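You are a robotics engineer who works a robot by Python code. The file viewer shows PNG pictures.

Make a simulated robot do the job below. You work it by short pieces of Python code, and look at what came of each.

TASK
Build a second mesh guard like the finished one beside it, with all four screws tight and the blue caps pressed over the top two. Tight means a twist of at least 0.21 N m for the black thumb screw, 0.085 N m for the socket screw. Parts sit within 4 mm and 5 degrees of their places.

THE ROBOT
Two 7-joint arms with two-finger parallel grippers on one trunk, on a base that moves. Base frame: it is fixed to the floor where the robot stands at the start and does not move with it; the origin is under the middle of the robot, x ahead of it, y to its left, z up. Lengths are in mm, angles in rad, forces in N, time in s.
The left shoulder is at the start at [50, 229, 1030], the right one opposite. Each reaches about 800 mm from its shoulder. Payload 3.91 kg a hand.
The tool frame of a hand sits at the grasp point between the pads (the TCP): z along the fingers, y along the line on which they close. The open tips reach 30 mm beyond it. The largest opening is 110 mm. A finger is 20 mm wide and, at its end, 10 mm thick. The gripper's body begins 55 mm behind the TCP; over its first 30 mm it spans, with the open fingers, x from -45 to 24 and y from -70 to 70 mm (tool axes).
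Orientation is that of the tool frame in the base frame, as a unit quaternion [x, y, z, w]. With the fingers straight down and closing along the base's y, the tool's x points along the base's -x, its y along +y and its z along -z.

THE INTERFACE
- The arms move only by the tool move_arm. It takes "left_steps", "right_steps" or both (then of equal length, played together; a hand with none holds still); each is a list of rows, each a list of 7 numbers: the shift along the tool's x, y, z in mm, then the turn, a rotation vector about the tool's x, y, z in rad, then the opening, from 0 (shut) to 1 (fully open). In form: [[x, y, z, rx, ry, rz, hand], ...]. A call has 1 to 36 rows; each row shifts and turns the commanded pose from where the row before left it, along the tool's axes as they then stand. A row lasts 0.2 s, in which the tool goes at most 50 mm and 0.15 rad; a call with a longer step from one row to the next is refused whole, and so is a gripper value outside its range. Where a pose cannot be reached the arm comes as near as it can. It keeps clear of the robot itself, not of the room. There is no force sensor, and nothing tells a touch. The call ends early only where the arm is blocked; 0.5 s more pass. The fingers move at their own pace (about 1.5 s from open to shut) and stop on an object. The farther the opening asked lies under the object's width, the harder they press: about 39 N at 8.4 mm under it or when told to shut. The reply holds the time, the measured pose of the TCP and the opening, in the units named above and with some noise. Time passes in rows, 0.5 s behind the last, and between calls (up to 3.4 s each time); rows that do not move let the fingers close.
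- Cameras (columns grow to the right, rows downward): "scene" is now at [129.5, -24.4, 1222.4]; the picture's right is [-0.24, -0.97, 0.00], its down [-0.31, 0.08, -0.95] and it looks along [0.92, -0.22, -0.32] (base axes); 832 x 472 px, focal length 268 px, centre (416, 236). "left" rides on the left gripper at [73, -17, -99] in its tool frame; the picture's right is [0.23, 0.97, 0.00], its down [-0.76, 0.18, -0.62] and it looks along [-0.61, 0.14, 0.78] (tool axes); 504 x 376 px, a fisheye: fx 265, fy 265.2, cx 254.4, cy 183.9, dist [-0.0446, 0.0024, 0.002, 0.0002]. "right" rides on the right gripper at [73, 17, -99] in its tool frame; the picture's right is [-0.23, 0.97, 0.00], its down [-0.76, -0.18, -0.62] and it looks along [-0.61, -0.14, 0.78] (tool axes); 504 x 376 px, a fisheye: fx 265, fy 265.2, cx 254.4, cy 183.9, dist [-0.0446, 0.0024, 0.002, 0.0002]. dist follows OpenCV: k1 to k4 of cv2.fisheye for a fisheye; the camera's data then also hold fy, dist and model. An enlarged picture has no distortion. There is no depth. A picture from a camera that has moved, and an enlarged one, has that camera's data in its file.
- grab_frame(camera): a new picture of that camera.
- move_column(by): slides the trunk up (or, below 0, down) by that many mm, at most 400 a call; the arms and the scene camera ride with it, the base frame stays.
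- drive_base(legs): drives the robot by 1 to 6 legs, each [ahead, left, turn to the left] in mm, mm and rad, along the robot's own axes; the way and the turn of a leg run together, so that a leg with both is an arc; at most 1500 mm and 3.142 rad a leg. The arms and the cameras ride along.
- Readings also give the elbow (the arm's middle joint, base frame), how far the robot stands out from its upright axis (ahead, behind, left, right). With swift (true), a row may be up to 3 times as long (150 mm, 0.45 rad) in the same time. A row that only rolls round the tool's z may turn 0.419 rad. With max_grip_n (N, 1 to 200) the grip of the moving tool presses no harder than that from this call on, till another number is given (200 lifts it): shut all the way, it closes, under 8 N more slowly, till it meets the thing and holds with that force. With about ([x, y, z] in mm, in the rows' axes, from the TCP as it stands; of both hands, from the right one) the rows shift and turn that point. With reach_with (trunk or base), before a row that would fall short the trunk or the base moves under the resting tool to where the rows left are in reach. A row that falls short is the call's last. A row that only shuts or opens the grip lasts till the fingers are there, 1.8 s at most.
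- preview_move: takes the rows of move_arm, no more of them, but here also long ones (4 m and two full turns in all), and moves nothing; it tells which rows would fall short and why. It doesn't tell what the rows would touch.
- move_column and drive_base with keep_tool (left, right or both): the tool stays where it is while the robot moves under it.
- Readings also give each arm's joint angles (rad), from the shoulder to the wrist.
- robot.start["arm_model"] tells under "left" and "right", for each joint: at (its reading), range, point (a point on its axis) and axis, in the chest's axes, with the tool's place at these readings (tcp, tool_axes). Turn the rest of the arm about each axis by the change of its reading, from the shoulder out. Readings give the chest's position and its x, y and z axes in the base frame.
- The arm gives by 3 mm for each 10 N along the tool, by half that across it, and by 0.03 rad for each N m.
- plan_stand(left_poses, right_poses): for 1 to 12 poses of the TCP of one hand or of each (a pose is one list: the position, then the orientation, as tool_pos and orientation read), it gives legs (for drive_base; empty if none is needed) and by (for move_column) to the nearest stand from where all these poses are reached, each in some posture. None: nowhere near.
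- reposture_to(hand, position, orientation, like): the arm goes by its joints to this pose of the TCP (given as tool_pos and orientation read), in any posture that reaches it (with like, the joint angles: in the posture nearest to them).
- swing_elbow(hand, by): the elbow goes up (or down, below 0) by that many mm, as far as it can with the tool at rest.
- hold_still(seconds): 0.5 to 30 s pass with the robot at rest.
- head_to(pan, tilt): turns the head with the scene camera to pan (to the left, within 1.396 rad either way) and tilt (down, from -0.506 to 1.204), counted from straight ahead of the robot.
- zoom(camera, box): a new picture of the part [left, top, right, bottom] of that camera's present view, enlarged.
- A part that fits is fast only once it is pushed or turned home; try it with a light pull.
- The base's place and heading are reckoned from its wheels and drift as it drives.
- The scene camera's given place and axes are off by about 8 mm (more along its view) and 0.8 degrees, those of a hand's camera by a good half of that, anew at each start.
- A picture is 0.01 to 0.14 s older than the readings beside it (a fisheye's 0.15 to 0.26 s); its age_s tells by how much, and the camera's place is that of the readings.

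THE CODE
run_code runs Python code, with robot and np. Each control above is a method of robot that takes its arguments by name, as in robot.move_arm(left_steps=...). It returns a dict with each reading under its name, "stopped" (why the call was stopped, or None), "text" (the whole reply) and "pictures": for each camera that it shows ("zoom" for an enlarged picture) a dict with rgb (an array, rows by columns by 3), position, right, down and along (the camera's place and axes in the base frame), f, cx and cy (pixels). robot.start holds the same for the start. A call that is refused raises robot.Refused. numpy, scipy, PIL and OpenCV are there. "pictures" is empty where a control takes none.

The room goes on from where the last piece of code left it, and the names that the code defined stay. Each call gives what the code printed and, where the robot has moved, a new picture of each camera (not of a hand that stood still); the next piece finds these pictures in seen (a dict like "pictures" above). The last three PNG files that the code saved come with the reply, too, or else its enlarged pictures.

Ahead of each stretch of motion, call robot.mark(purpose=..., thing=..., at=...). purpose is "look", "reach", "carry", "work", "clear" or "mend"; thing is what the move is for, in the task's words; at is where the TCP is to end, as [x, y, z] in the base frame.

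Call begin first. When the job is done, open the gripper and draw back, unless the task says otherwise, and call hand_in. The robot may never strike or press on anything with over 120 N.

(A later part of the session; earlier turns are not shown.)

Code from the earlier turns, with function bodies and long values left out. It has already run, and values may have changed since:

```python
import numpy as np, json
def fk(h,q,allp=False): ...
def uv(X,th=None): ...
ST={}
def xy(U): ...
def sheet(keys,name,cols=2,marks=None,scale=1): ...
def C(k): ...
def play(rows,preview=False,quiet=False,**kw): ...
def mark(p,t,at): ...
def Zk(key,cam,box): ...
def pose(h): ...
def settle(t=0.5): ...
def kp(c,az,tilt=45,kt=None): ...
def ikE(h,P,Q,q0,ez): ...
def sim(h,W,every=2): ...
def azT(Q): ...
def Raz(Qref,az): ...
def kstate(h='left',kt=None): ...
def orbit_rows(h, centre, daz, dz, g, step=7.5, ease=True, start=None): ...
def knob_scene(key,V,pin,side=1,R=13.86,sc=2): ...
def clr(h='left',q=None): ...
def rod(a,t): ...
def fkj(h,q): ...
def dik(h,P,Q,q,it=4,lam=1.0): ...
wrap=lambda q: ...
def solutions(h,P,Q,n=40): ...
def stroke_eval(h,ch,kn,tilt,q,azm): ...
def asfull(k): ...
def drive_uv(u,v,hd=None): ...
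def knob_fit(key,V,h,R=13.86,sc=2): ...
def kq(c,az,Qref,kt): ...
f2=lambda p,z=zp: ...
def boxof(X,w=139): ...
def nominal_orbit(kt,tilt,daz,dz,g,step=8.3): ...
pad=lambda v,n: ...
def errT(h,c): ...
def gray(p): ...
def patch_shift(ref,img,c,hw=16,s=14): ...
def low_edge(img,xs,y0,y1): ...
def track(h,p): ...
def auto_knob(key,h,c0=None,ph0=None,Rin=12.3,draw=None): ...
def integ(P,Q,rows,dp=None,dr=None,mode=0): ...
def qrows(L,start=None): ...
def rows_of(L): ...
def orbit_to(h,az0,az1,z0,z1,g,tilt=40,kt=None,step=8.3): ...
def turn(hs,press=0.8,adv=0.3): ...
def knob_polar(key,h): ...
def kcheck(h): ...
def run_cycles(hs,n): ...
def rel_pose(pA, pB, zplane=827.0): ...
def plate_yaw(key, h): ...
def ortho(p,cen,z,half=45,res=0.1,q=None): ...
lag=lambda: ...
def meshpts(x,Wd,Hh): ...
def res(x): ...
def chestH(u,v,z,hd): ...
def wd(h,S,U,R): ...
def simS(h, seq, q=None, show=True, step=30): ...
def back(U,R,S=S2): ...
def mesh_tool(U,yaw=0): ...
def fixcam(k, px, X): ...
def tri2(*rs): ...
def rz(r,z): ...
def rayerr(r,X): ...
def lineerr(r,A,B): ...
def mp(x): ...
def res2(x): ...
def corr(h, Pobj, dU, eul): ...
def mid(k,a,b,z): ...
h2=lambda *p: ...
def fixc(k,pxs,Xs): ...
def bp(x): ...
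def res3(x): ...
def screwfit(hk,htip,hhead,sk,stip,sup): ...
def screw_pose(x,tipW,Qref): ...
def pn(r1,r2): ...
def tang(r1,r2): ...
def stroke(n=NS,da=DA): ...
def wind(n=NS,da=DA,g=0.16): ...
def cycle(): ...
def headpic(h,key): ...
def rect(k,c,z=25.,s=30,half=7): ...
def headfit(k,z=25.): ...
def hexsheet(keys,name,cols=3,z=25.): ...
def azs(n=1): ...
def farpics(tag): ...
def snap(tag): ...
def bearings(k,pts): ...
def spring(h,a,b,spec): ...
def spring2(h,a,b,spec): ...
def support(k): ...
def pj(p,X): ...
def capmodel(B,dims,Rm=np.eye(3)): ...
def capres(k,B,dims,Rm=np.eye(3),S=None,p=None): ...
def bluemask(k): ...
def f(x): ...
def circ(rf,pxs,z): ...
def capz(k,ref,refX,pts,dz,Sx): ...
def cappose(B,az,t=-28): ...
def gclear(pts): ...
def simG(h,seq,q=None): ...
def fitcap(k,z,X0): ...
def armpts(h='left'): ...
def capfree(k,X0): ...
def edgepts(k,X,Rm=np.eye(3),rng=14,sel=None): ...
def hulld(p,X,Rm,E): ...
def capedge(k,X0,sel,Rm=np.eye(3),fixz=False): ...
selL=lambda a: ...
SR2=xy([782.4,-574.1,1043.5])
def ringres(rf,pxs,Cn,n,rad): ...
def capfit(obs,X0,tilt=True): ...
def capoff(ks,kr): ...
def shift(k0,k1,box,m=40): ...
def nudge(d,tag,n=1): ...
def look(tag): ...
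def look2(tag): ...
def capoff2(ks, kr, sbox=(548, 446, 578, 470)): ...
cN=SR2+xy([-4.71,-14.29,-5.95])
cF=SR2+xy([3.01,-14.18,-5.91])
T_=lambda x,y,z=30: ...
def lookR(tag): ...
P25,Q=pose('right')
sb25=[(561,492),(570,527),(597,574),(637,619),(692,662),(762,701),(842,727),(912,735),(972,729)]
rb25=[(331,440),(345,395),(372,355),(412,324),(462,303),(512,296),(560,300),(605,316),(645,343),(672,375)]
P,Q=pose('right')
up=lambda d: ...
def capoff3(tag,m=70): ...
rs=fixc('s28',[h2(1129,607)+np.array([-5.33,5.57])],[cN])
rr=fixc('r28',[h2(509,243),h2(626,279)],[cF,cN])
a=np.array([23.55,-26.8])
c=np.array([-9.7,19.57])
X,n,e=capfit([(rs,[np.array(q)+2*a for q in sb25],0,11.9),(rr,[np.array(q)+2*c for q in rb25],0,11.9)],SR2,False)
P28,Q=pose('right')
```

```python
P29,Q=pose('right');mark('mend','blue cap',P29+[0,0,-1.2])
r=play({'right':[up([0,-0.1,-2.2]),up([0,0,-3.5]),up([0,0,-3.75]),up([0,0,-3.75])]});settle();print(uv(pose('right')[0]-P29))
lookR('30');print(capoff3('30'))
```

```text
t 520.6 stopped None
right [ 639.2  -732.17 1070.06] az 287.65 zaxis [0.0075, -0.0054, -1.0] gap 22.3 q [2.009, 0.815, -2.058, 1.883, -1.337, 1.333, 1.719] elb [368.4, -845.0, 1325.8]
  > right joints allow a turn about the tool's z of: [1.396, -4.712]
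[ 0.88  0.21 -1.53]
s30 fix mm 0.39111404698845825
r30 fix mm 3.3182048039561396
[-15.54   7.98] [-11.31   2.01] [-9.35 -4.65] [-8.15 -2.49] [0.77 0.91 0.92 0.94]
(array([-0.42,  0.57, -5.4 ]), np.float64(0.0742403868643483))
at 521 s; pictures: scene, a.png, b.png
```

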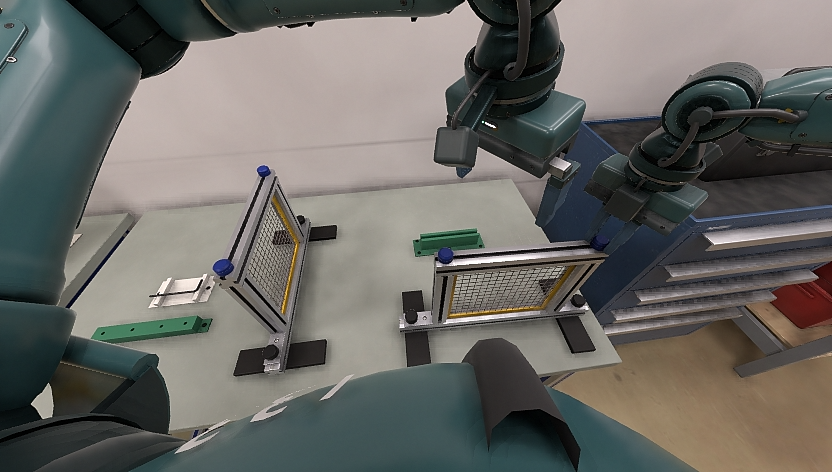

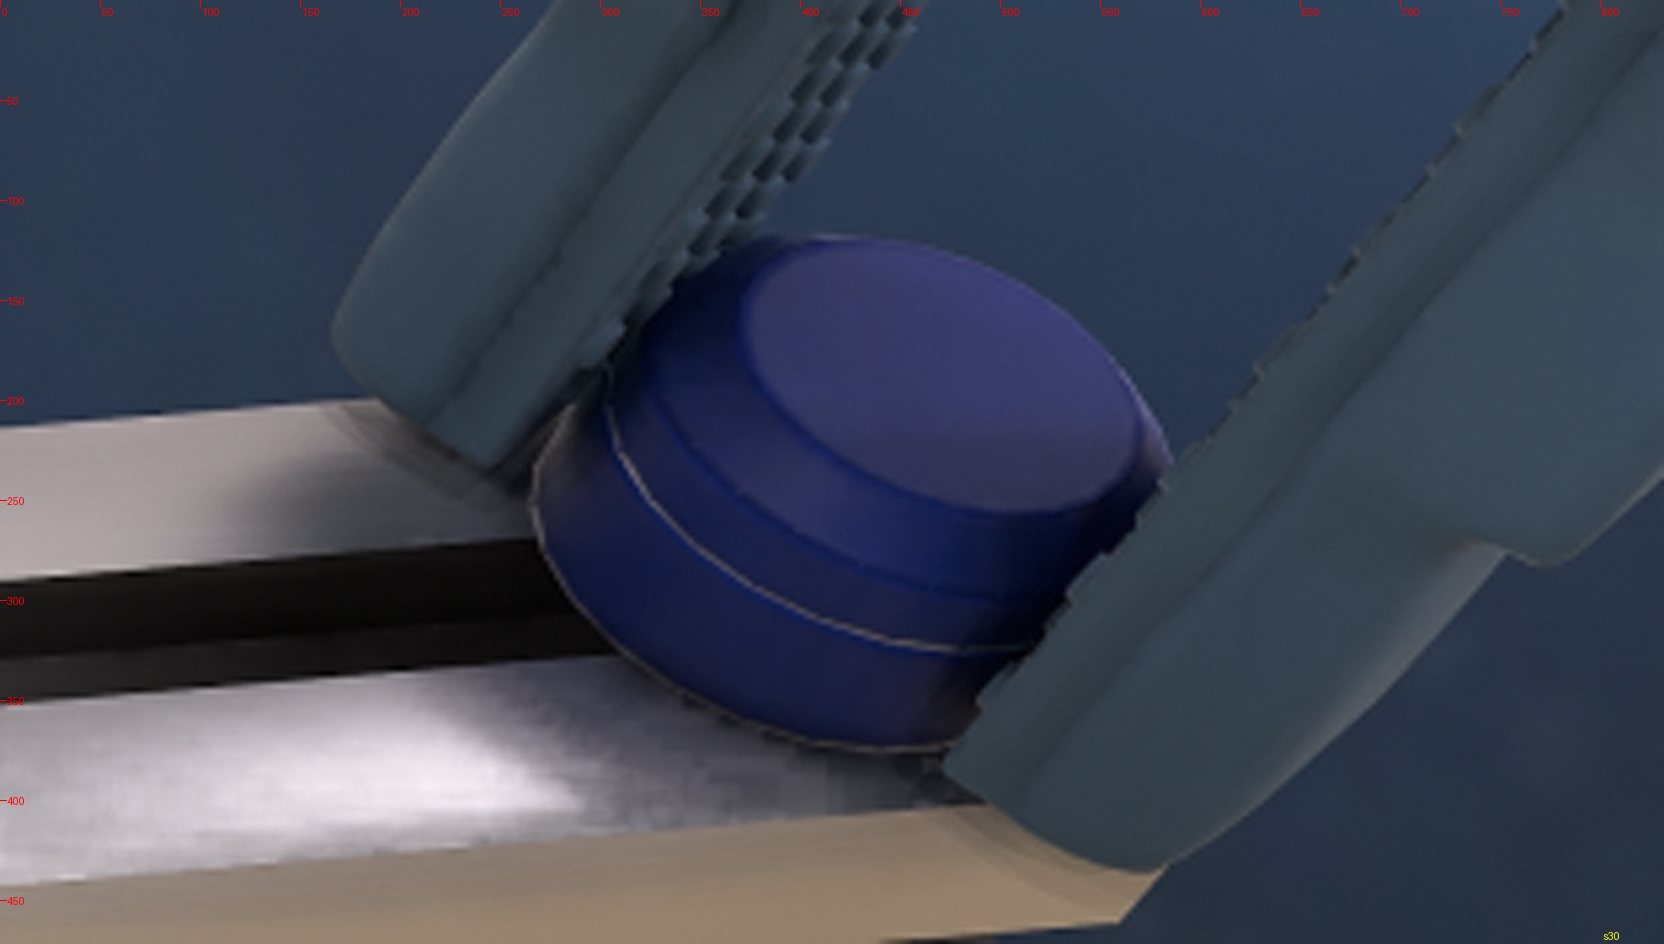

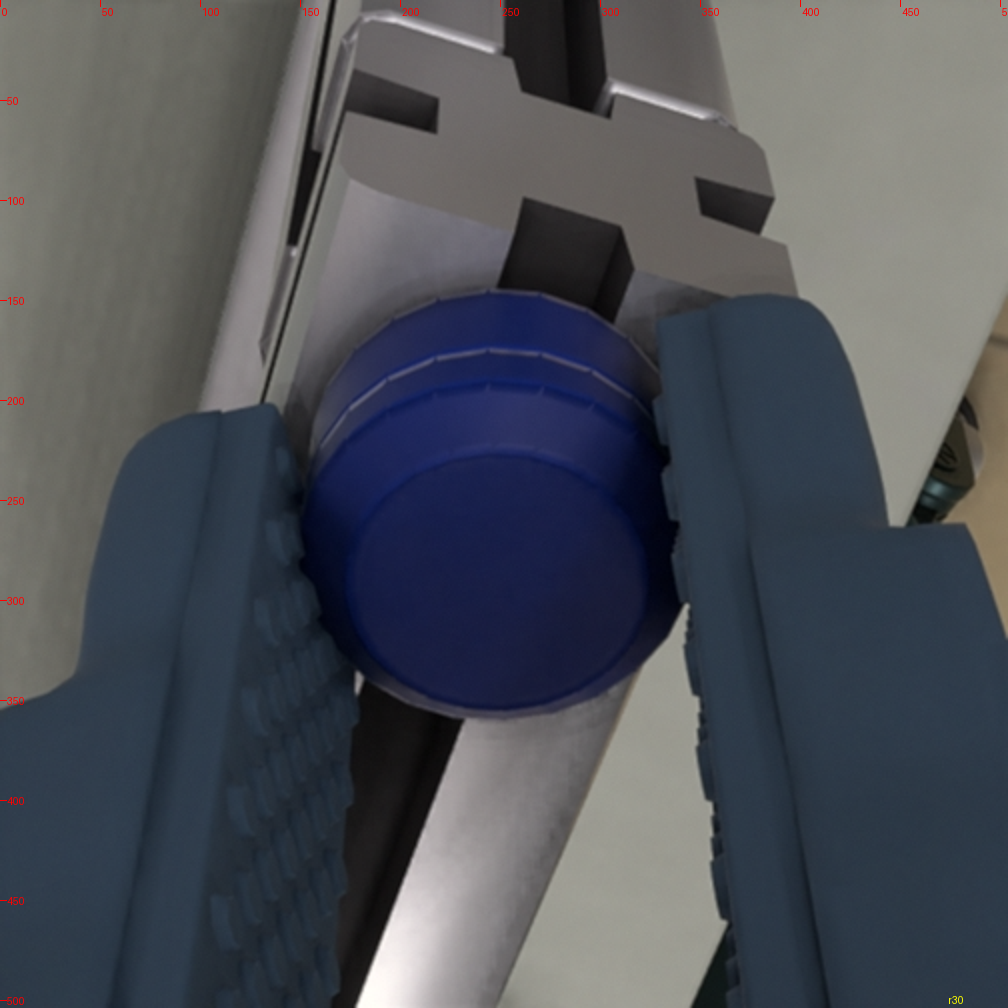

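```python
P,Q=pose('right');mark('work','blue cap',P+[0,0,0.3])
r=play({'right':[up([0,0,5.5]),up([0,0,4.5]),up([0,0,2.35]),up([0,0,1.0]),up([0,0,0.9])]});settle(1.0);print(uv(pose('right')[0]-P29))
lookR('31');print(capoff3('31'))
```

```text
t 522.6 stopped None
right [ 640.12 -732.19 1074.87] az 287.57 zaxis [0.0017, -0.0016, -1.0] gap 22.3 q [2.016, 0.817, -2.051, 1.885, -1.328, 1.346, 1.719] elb [368.7, -843.3, 1326.0]
  > right joints allow a turn about the tool's z of: [1.396, -4.712]
[1.49 0.54 2.99]
s31 fix mm 0.5978975576516871
r31 fix mm 2.575560247133292
[ 6.54 -5.75] [-4.42  5.26] [-14.53  19.68] [-15.39  13.94] [0.73 0.9  0.85 0.91]
(array([-0.37,  0.32, -2.63]), np.float64(0.10514762147446222))
at 524 s; pictures: scene, right, a.png, b.png
```

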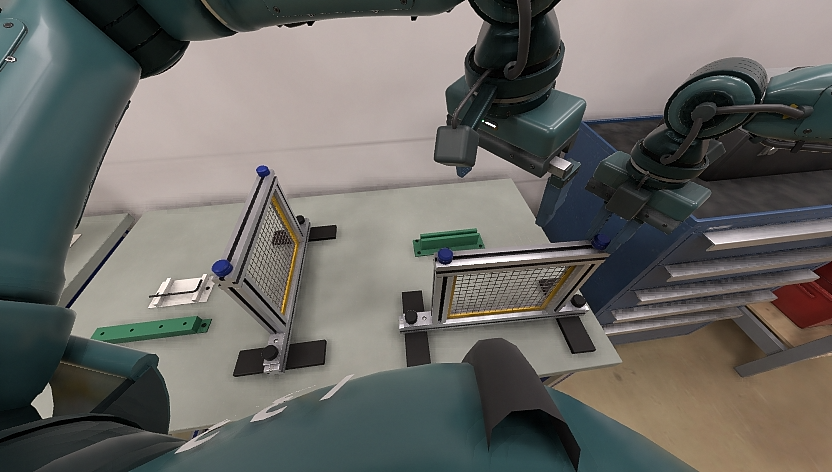

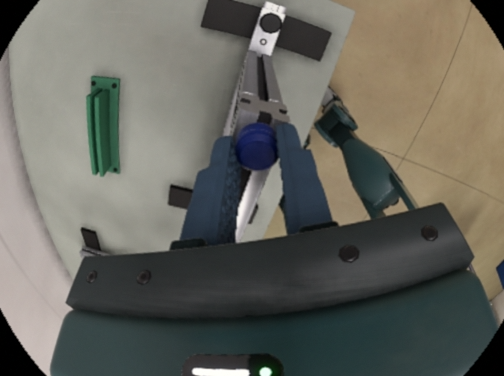

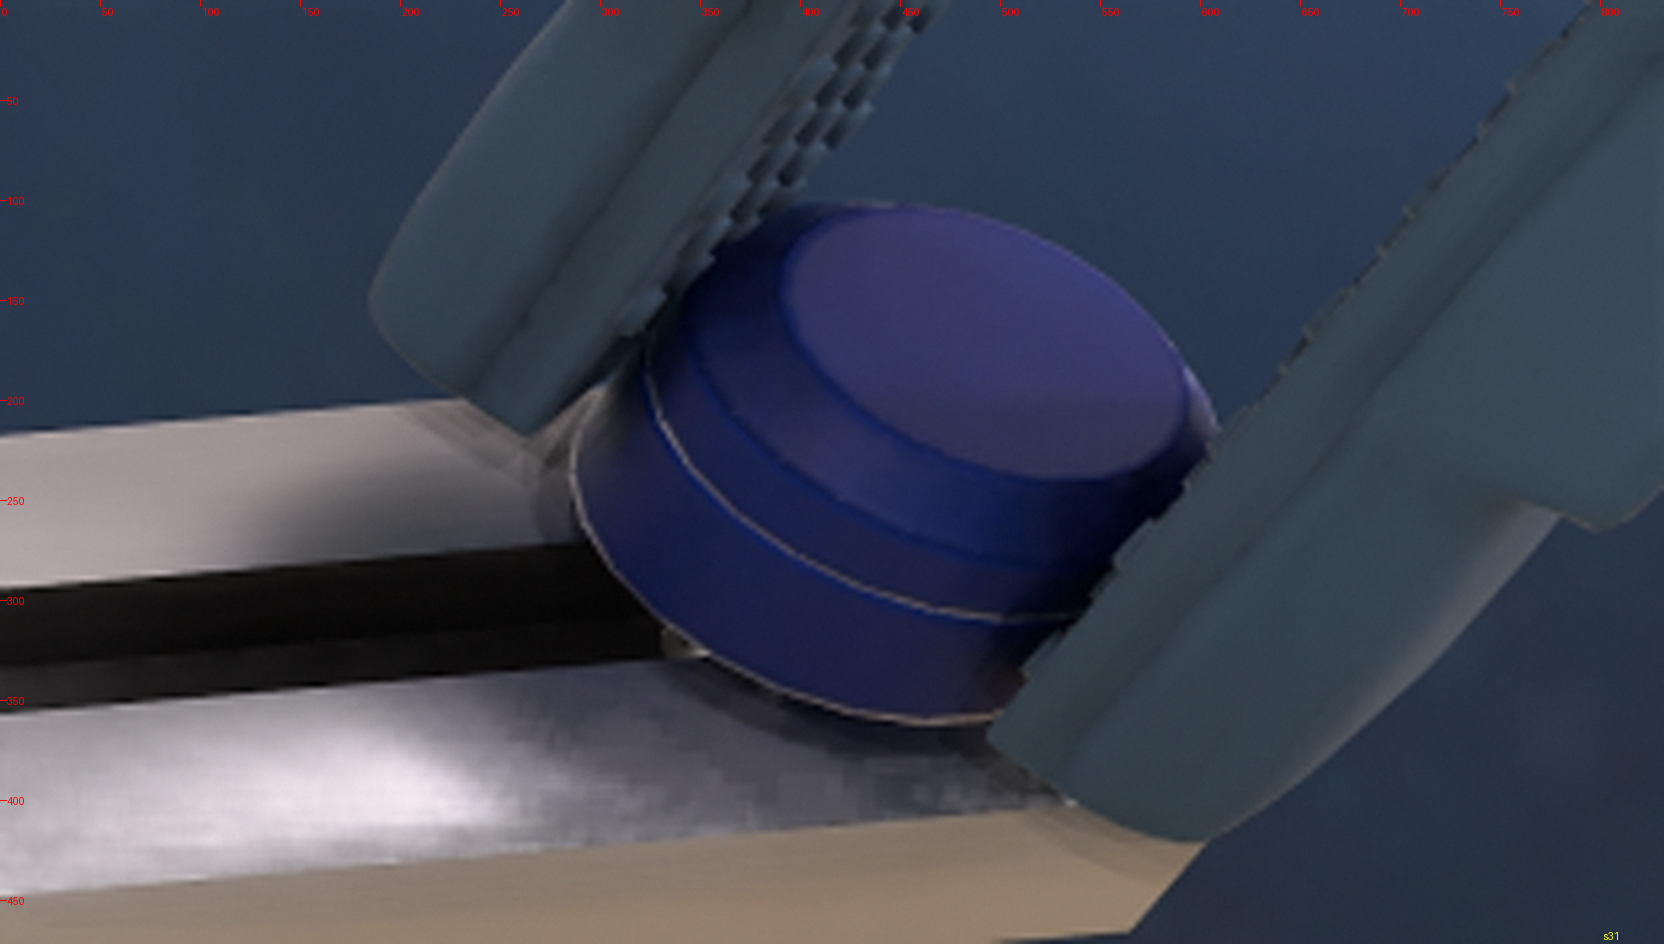

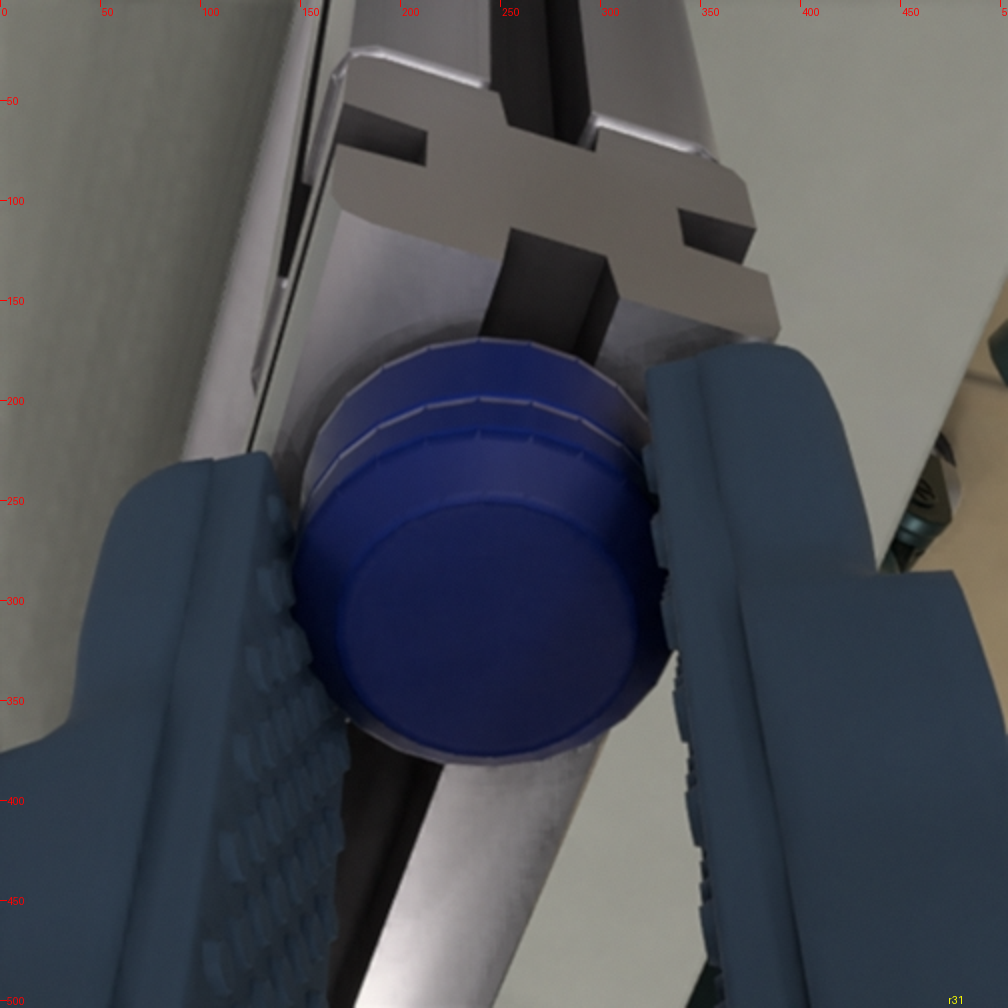

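```python
WB=[590,85,790,199]
Zk('w0','scene',[600,120,740,199]);Zk('w00','scene',[580,150,720,229]);sheet(['w0','w00'],'a.png',cols=1,scale=2)
def fkd(h):
    A=np.array(ST['chest axes']);c=np.array(ST['chest position']);P_,Q_=fk(h,np.array(ST[h+'_joint angles']));return A.T@P_+c-np.array(ST[h+'_tool_pos'])
print(fkd('right'))
```

```text
[-1.57 -0.21 -1.  ]
at 524 s; pictures: a.png
```

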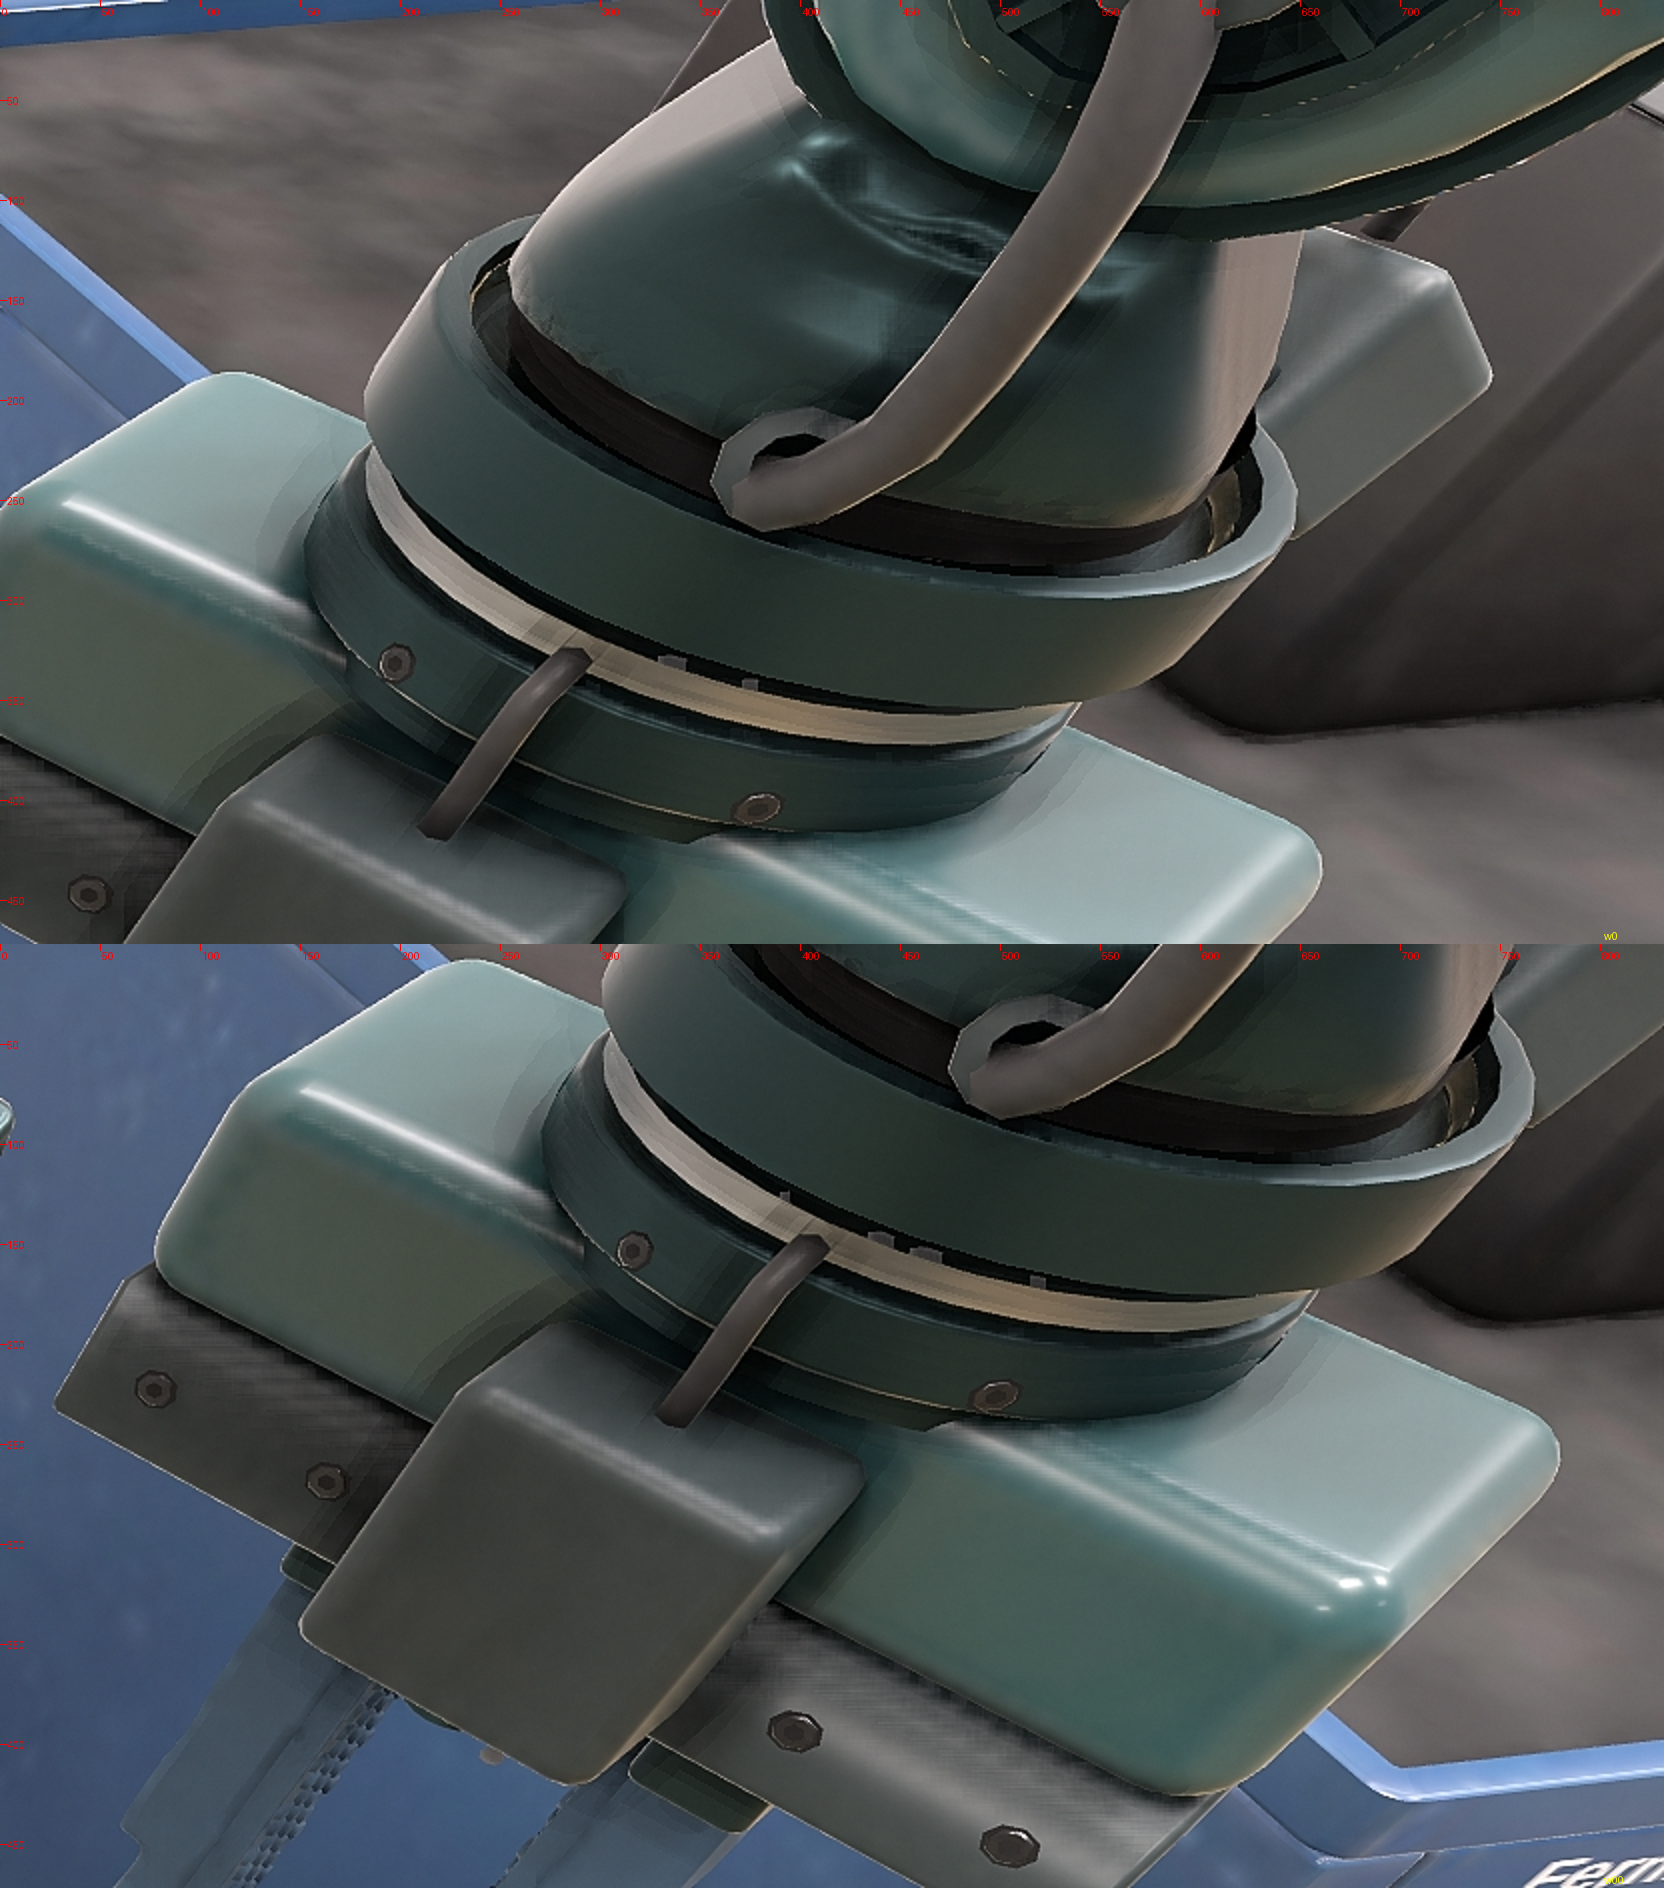

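```python
def gauge(tag):
    Zk('w'+tag,'scene',[600,120,740,199])
    a,c1=shift('w0','w'+tag,(352,200,440,268),m=60);b,c2=shift('w0','w'+tag,(180,315,400,420),m=60);c,c3=shift('w0','w'+tag,(575,250,655,330),m=60)
    print('gauge link6-grip',a-b,'ring-grip',c-b,'grip',b,np.round([c1,c2,c3],2))
P,Q=pose('right');mark('mend','blue cap',P+[0,0,-1.7])
r=play({'right':[up([0,0,5]),up([0,0,10]),up([0,0,10]),up([0,0,0]),up([0,0,0]),up([-0.05,-0.15,-10]),up([0,0,-8]),up([0,0,-3.5]),up([0,0,-2]),up([0,0,-1.5]),up([0,0,-1.2])]});settle();print(uv(pose('right')[0]-P29))
lookR('32');print(capoff3('32'));gauge('32')
```

```text
t 526.0 stopped None
right [ 637.26 -732.71 1075.59] az 287.60 zaxis [0.0044, -0.0039, -1.0] gap 22.3 q [2.011, 0.822, -2.039, 1.885, -1.332, 1.354, 1.719] elb [366.5, -841.9, 1324.7]
  > right joints allow a turn about the tool's z of: [1.396, -4.712]
[-0.92 -0.71  4.05]
s32 fix mm 0.5241992612765863
r32 fix mm 2.5728323878253447
[ 22.11 -21.14] [-8.44  4.01] [ 9.26 19.07] [ 5.46 10.85] [0.65 0.93 0.85 0.76]
(array([-0.53, -0.46, -0.36]), np.float64(0.10056028152620321))
gauge link6-grip [ 1.96 -0.39] ring-grip [ 3.1  -0.18] grip [ 9.25 -7.65] [0.98 0.86 0.95]
at 527 s; pictures: scene, a.png, b.png
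```

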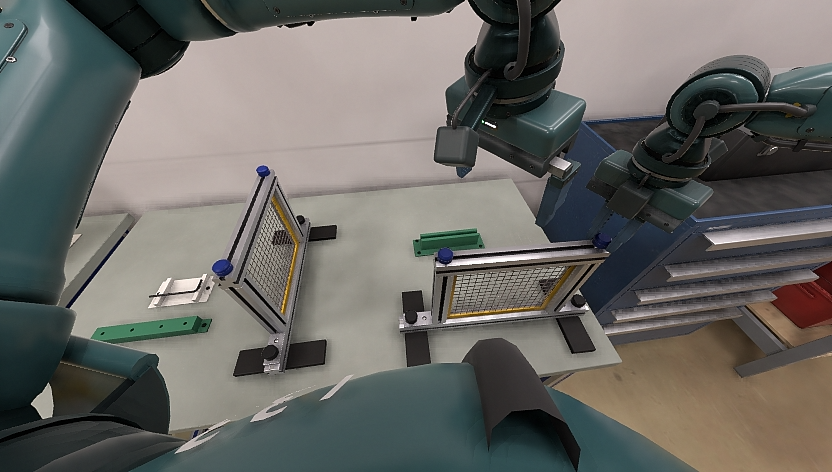

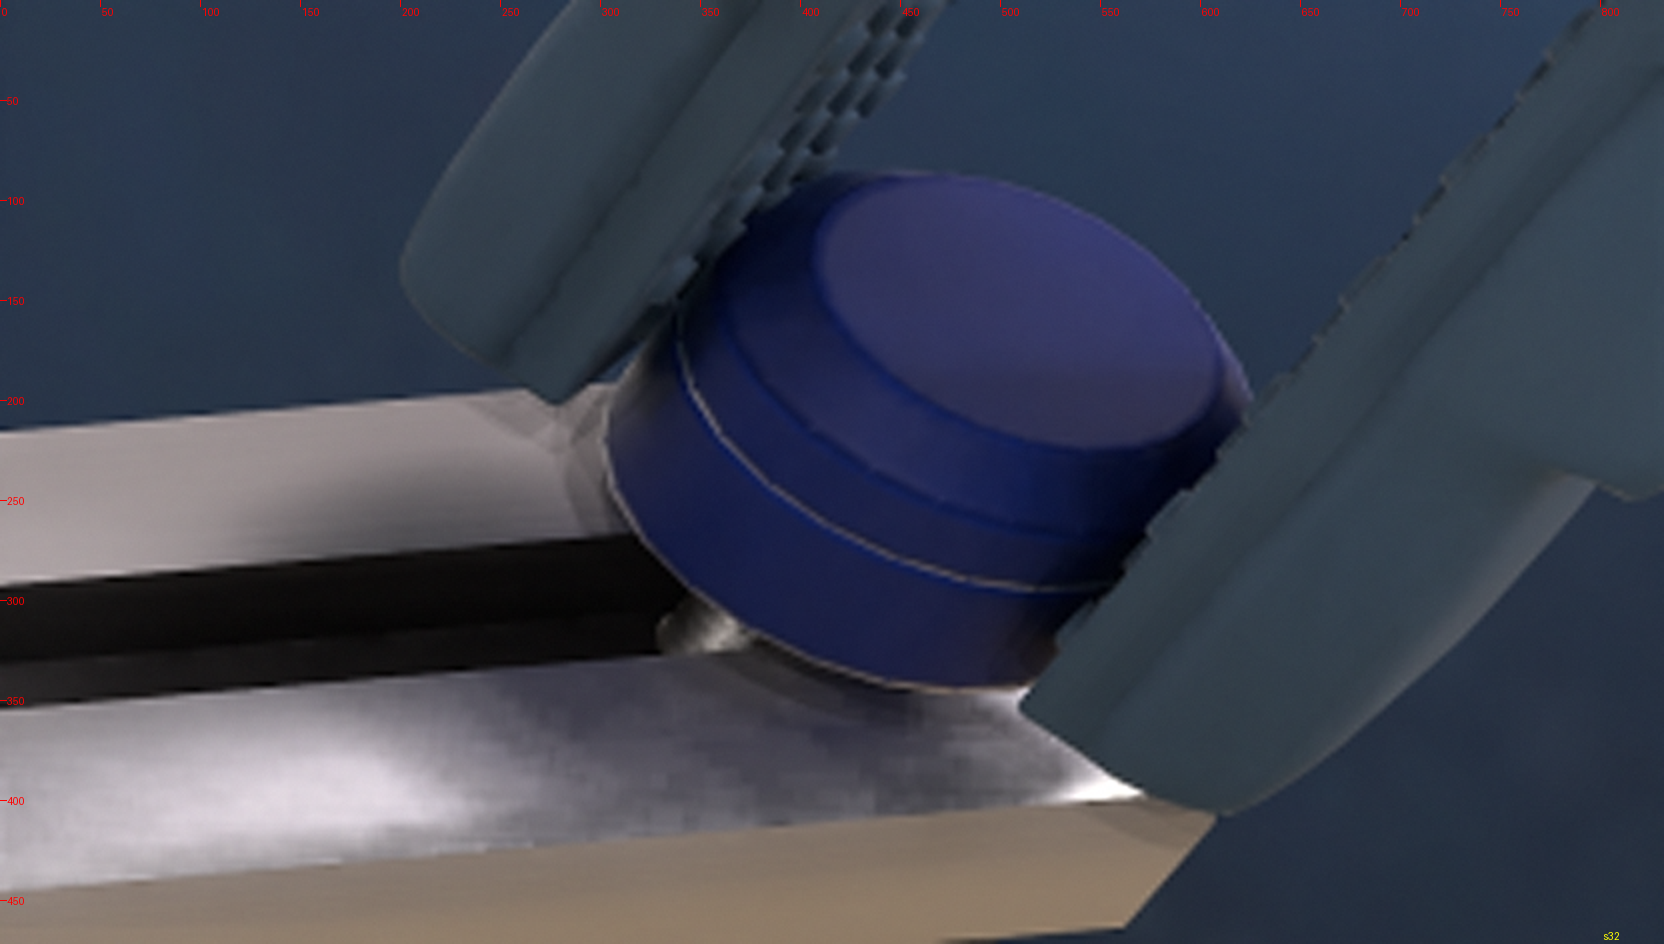

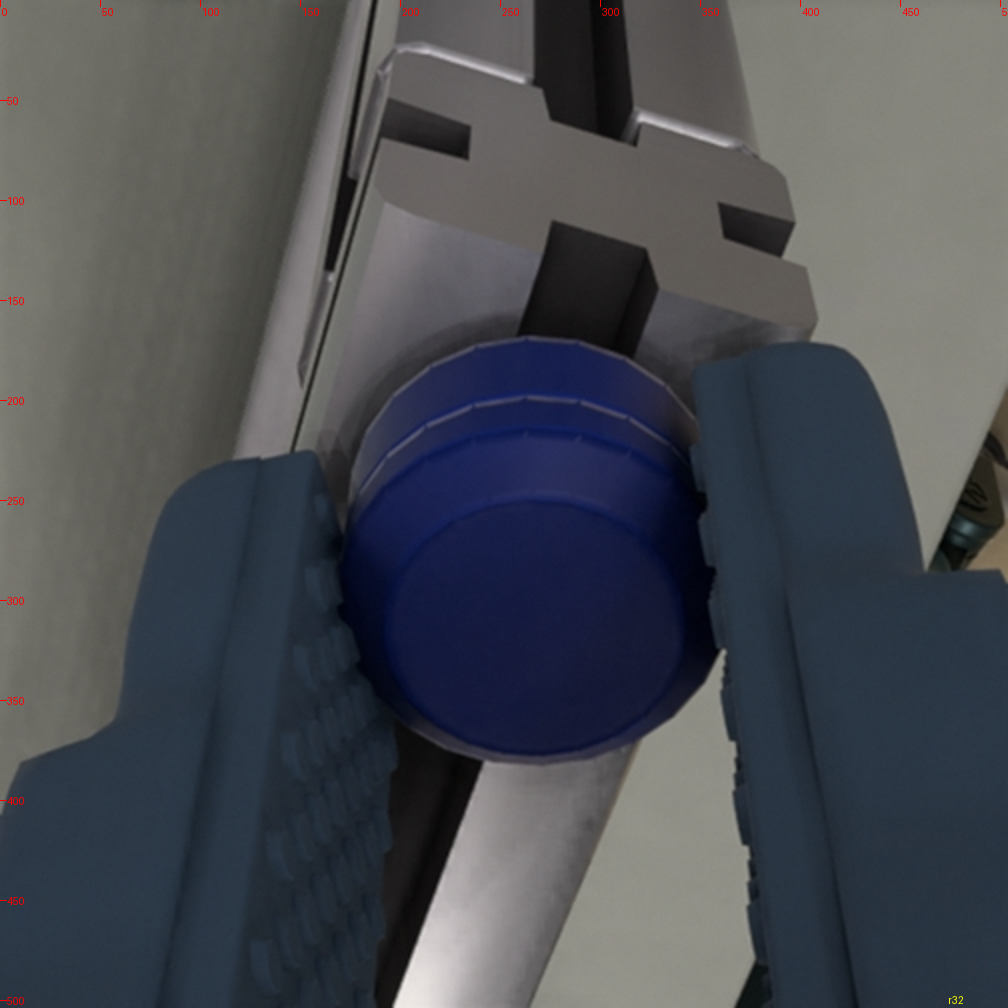

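```python
P,Q=pose('right');mark('mend','blue cap',P+[0,0,-1])
r=play({'right':[up([0,0,3.2]),up([0.12,0.3,0]),up([0.13,0.3,-0.3])]});settle();print(uv(pose('right')[0]-P29))
lookR('33');print(capoff3('33'))
```

```text
t 527.6 stopped None
right [ 637.89 -731.75 1074.92] az 287.48 zaxis [0.0012, -0.0023, -1.0] gap 22.3 q [2.009, 0.82, -2.037, 1.885, -1.33, 1.356, 1.723] elb [363.6, -843.3, 1326.6]
  > right joints allow a turn about the tool's z of: [1.396, -4.712]
[-0.43  0.35  3.14]
s33 fix mm 0.5260162488941855
r33 fix mm 2.1215430352568507
[ 10.83 -13.04] [-4.35  5.27] [ 4.59 19.1 ] [3.53 9.79] [0.69 0.9  0.86 0.84]
(array([-0.37,  0.32, -1.58]), np.float64(0.07692666888148596))
at 528 s; pictures: scene, a.png, b.png
```

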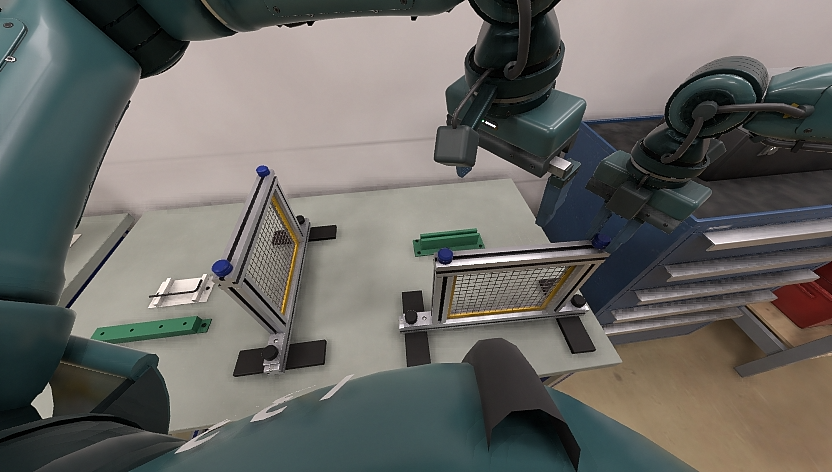

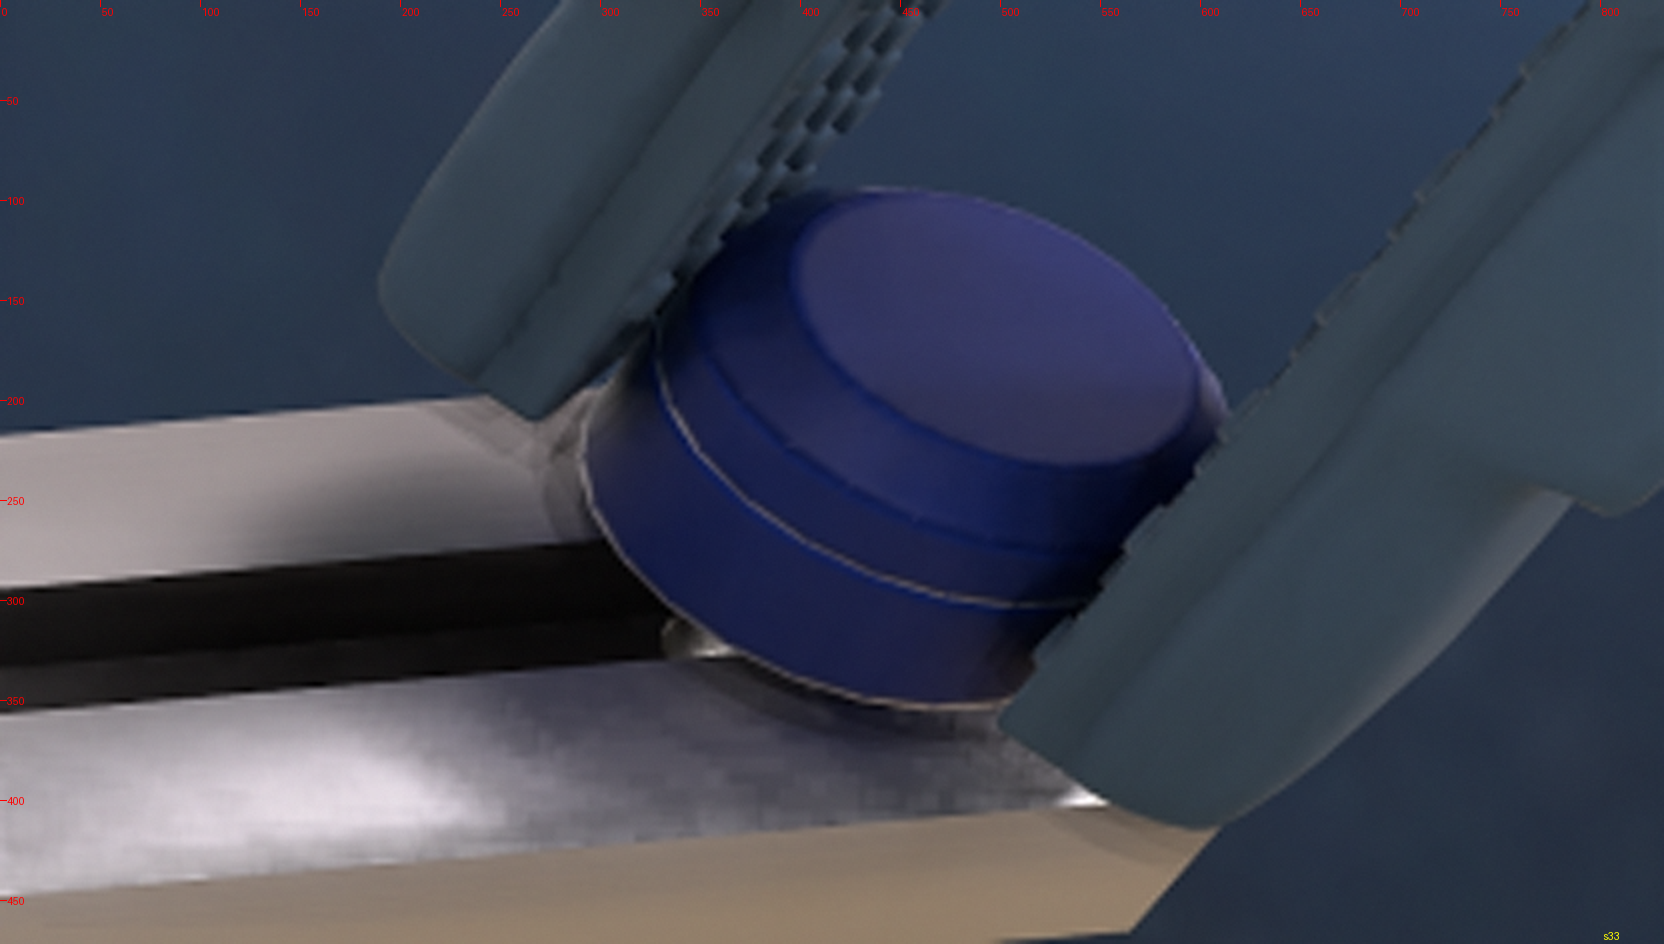

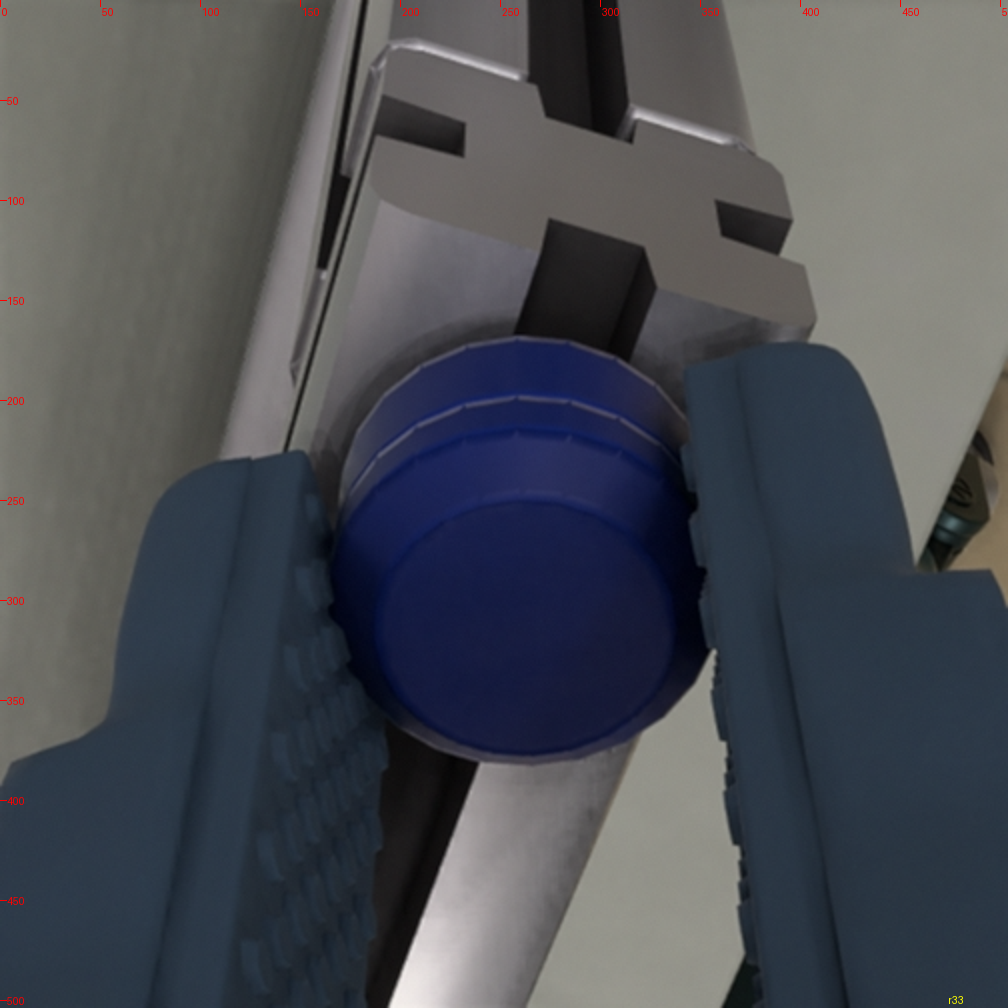

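```python
P,Q=pose('right');mark('mend','blue cap',P+[0,0,-4])
r=play({'right':[up([0,0,-1.5]),up([0,0,-2]),up([0,0,-2]),up([0,0,-3]),up([0,0,-3]),up([0,0,-3]),up([0,0,-3])]});print(uv(pose('right')[0]-P29))
lookR('34');print(capoff3('34'))
r=play({'right':[up([0,0,3]),up([0,0,3.5]),up([0,0,3]),up([0,0,1.5]),up([0,0,1.0])]});settle();print(uv(pose('right')[0]-P29))
lookR('35');print(capoff3('35'))
```

```text
t 529.7 stopped None
right [ 639.79 -730.85 1069.31] az 287.55 zaxis [0.0091, -0.0073, -0.9999] gap 22.3 q [2.021, 0.812, -2.068, 1.883, -1.332, 1.328, 1.719] elb [366.6, -843.1, 1323.3]
  > right joints allow a turn about the tool's z of: [1.222, -4.712]
[ 1.12  1.58 -2.21]
s34 fix mm 0.3569434134331029
r34 fix mm 2.6818446476250015
[-7.78 10.8 ] [-2.08  1.85] [-13.38   3.78] [-13.11   5.07] [0.63 0.84 0.92 0.95]
(array([-0.62,  0.69, -5.57]), np.float64(0.08782370990517058))
t 531.0 stopped None
right [ 638.86 -731.3  1069.74] az 287.71 zaxis [0.0019, -0.0006, -1.0] gap 22.3 q [2.023, 0.815, -2.065, 1.885, -1.323, 1.335, 1.717] elb [367.8, -840.0, 1324.9]
  > right joints allow a turn about the tool's z of: [1.396, -4.712]
[ 0.37  0.88 -1.77]
s35 fix mm 0.518553117049516
r35 fix mm 2.3137052169072465
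[-13.99  15.06] [-6.48  6.04] [-4.33  3.21] [-4.52  3.81] [0.66 0.72 0.93 0.93]
(array([-0.66,  0.75, -5.5 ]), np.float64(0.0706245137762092))
at 532 s; pictures: scene, right, a.png, b.png
```

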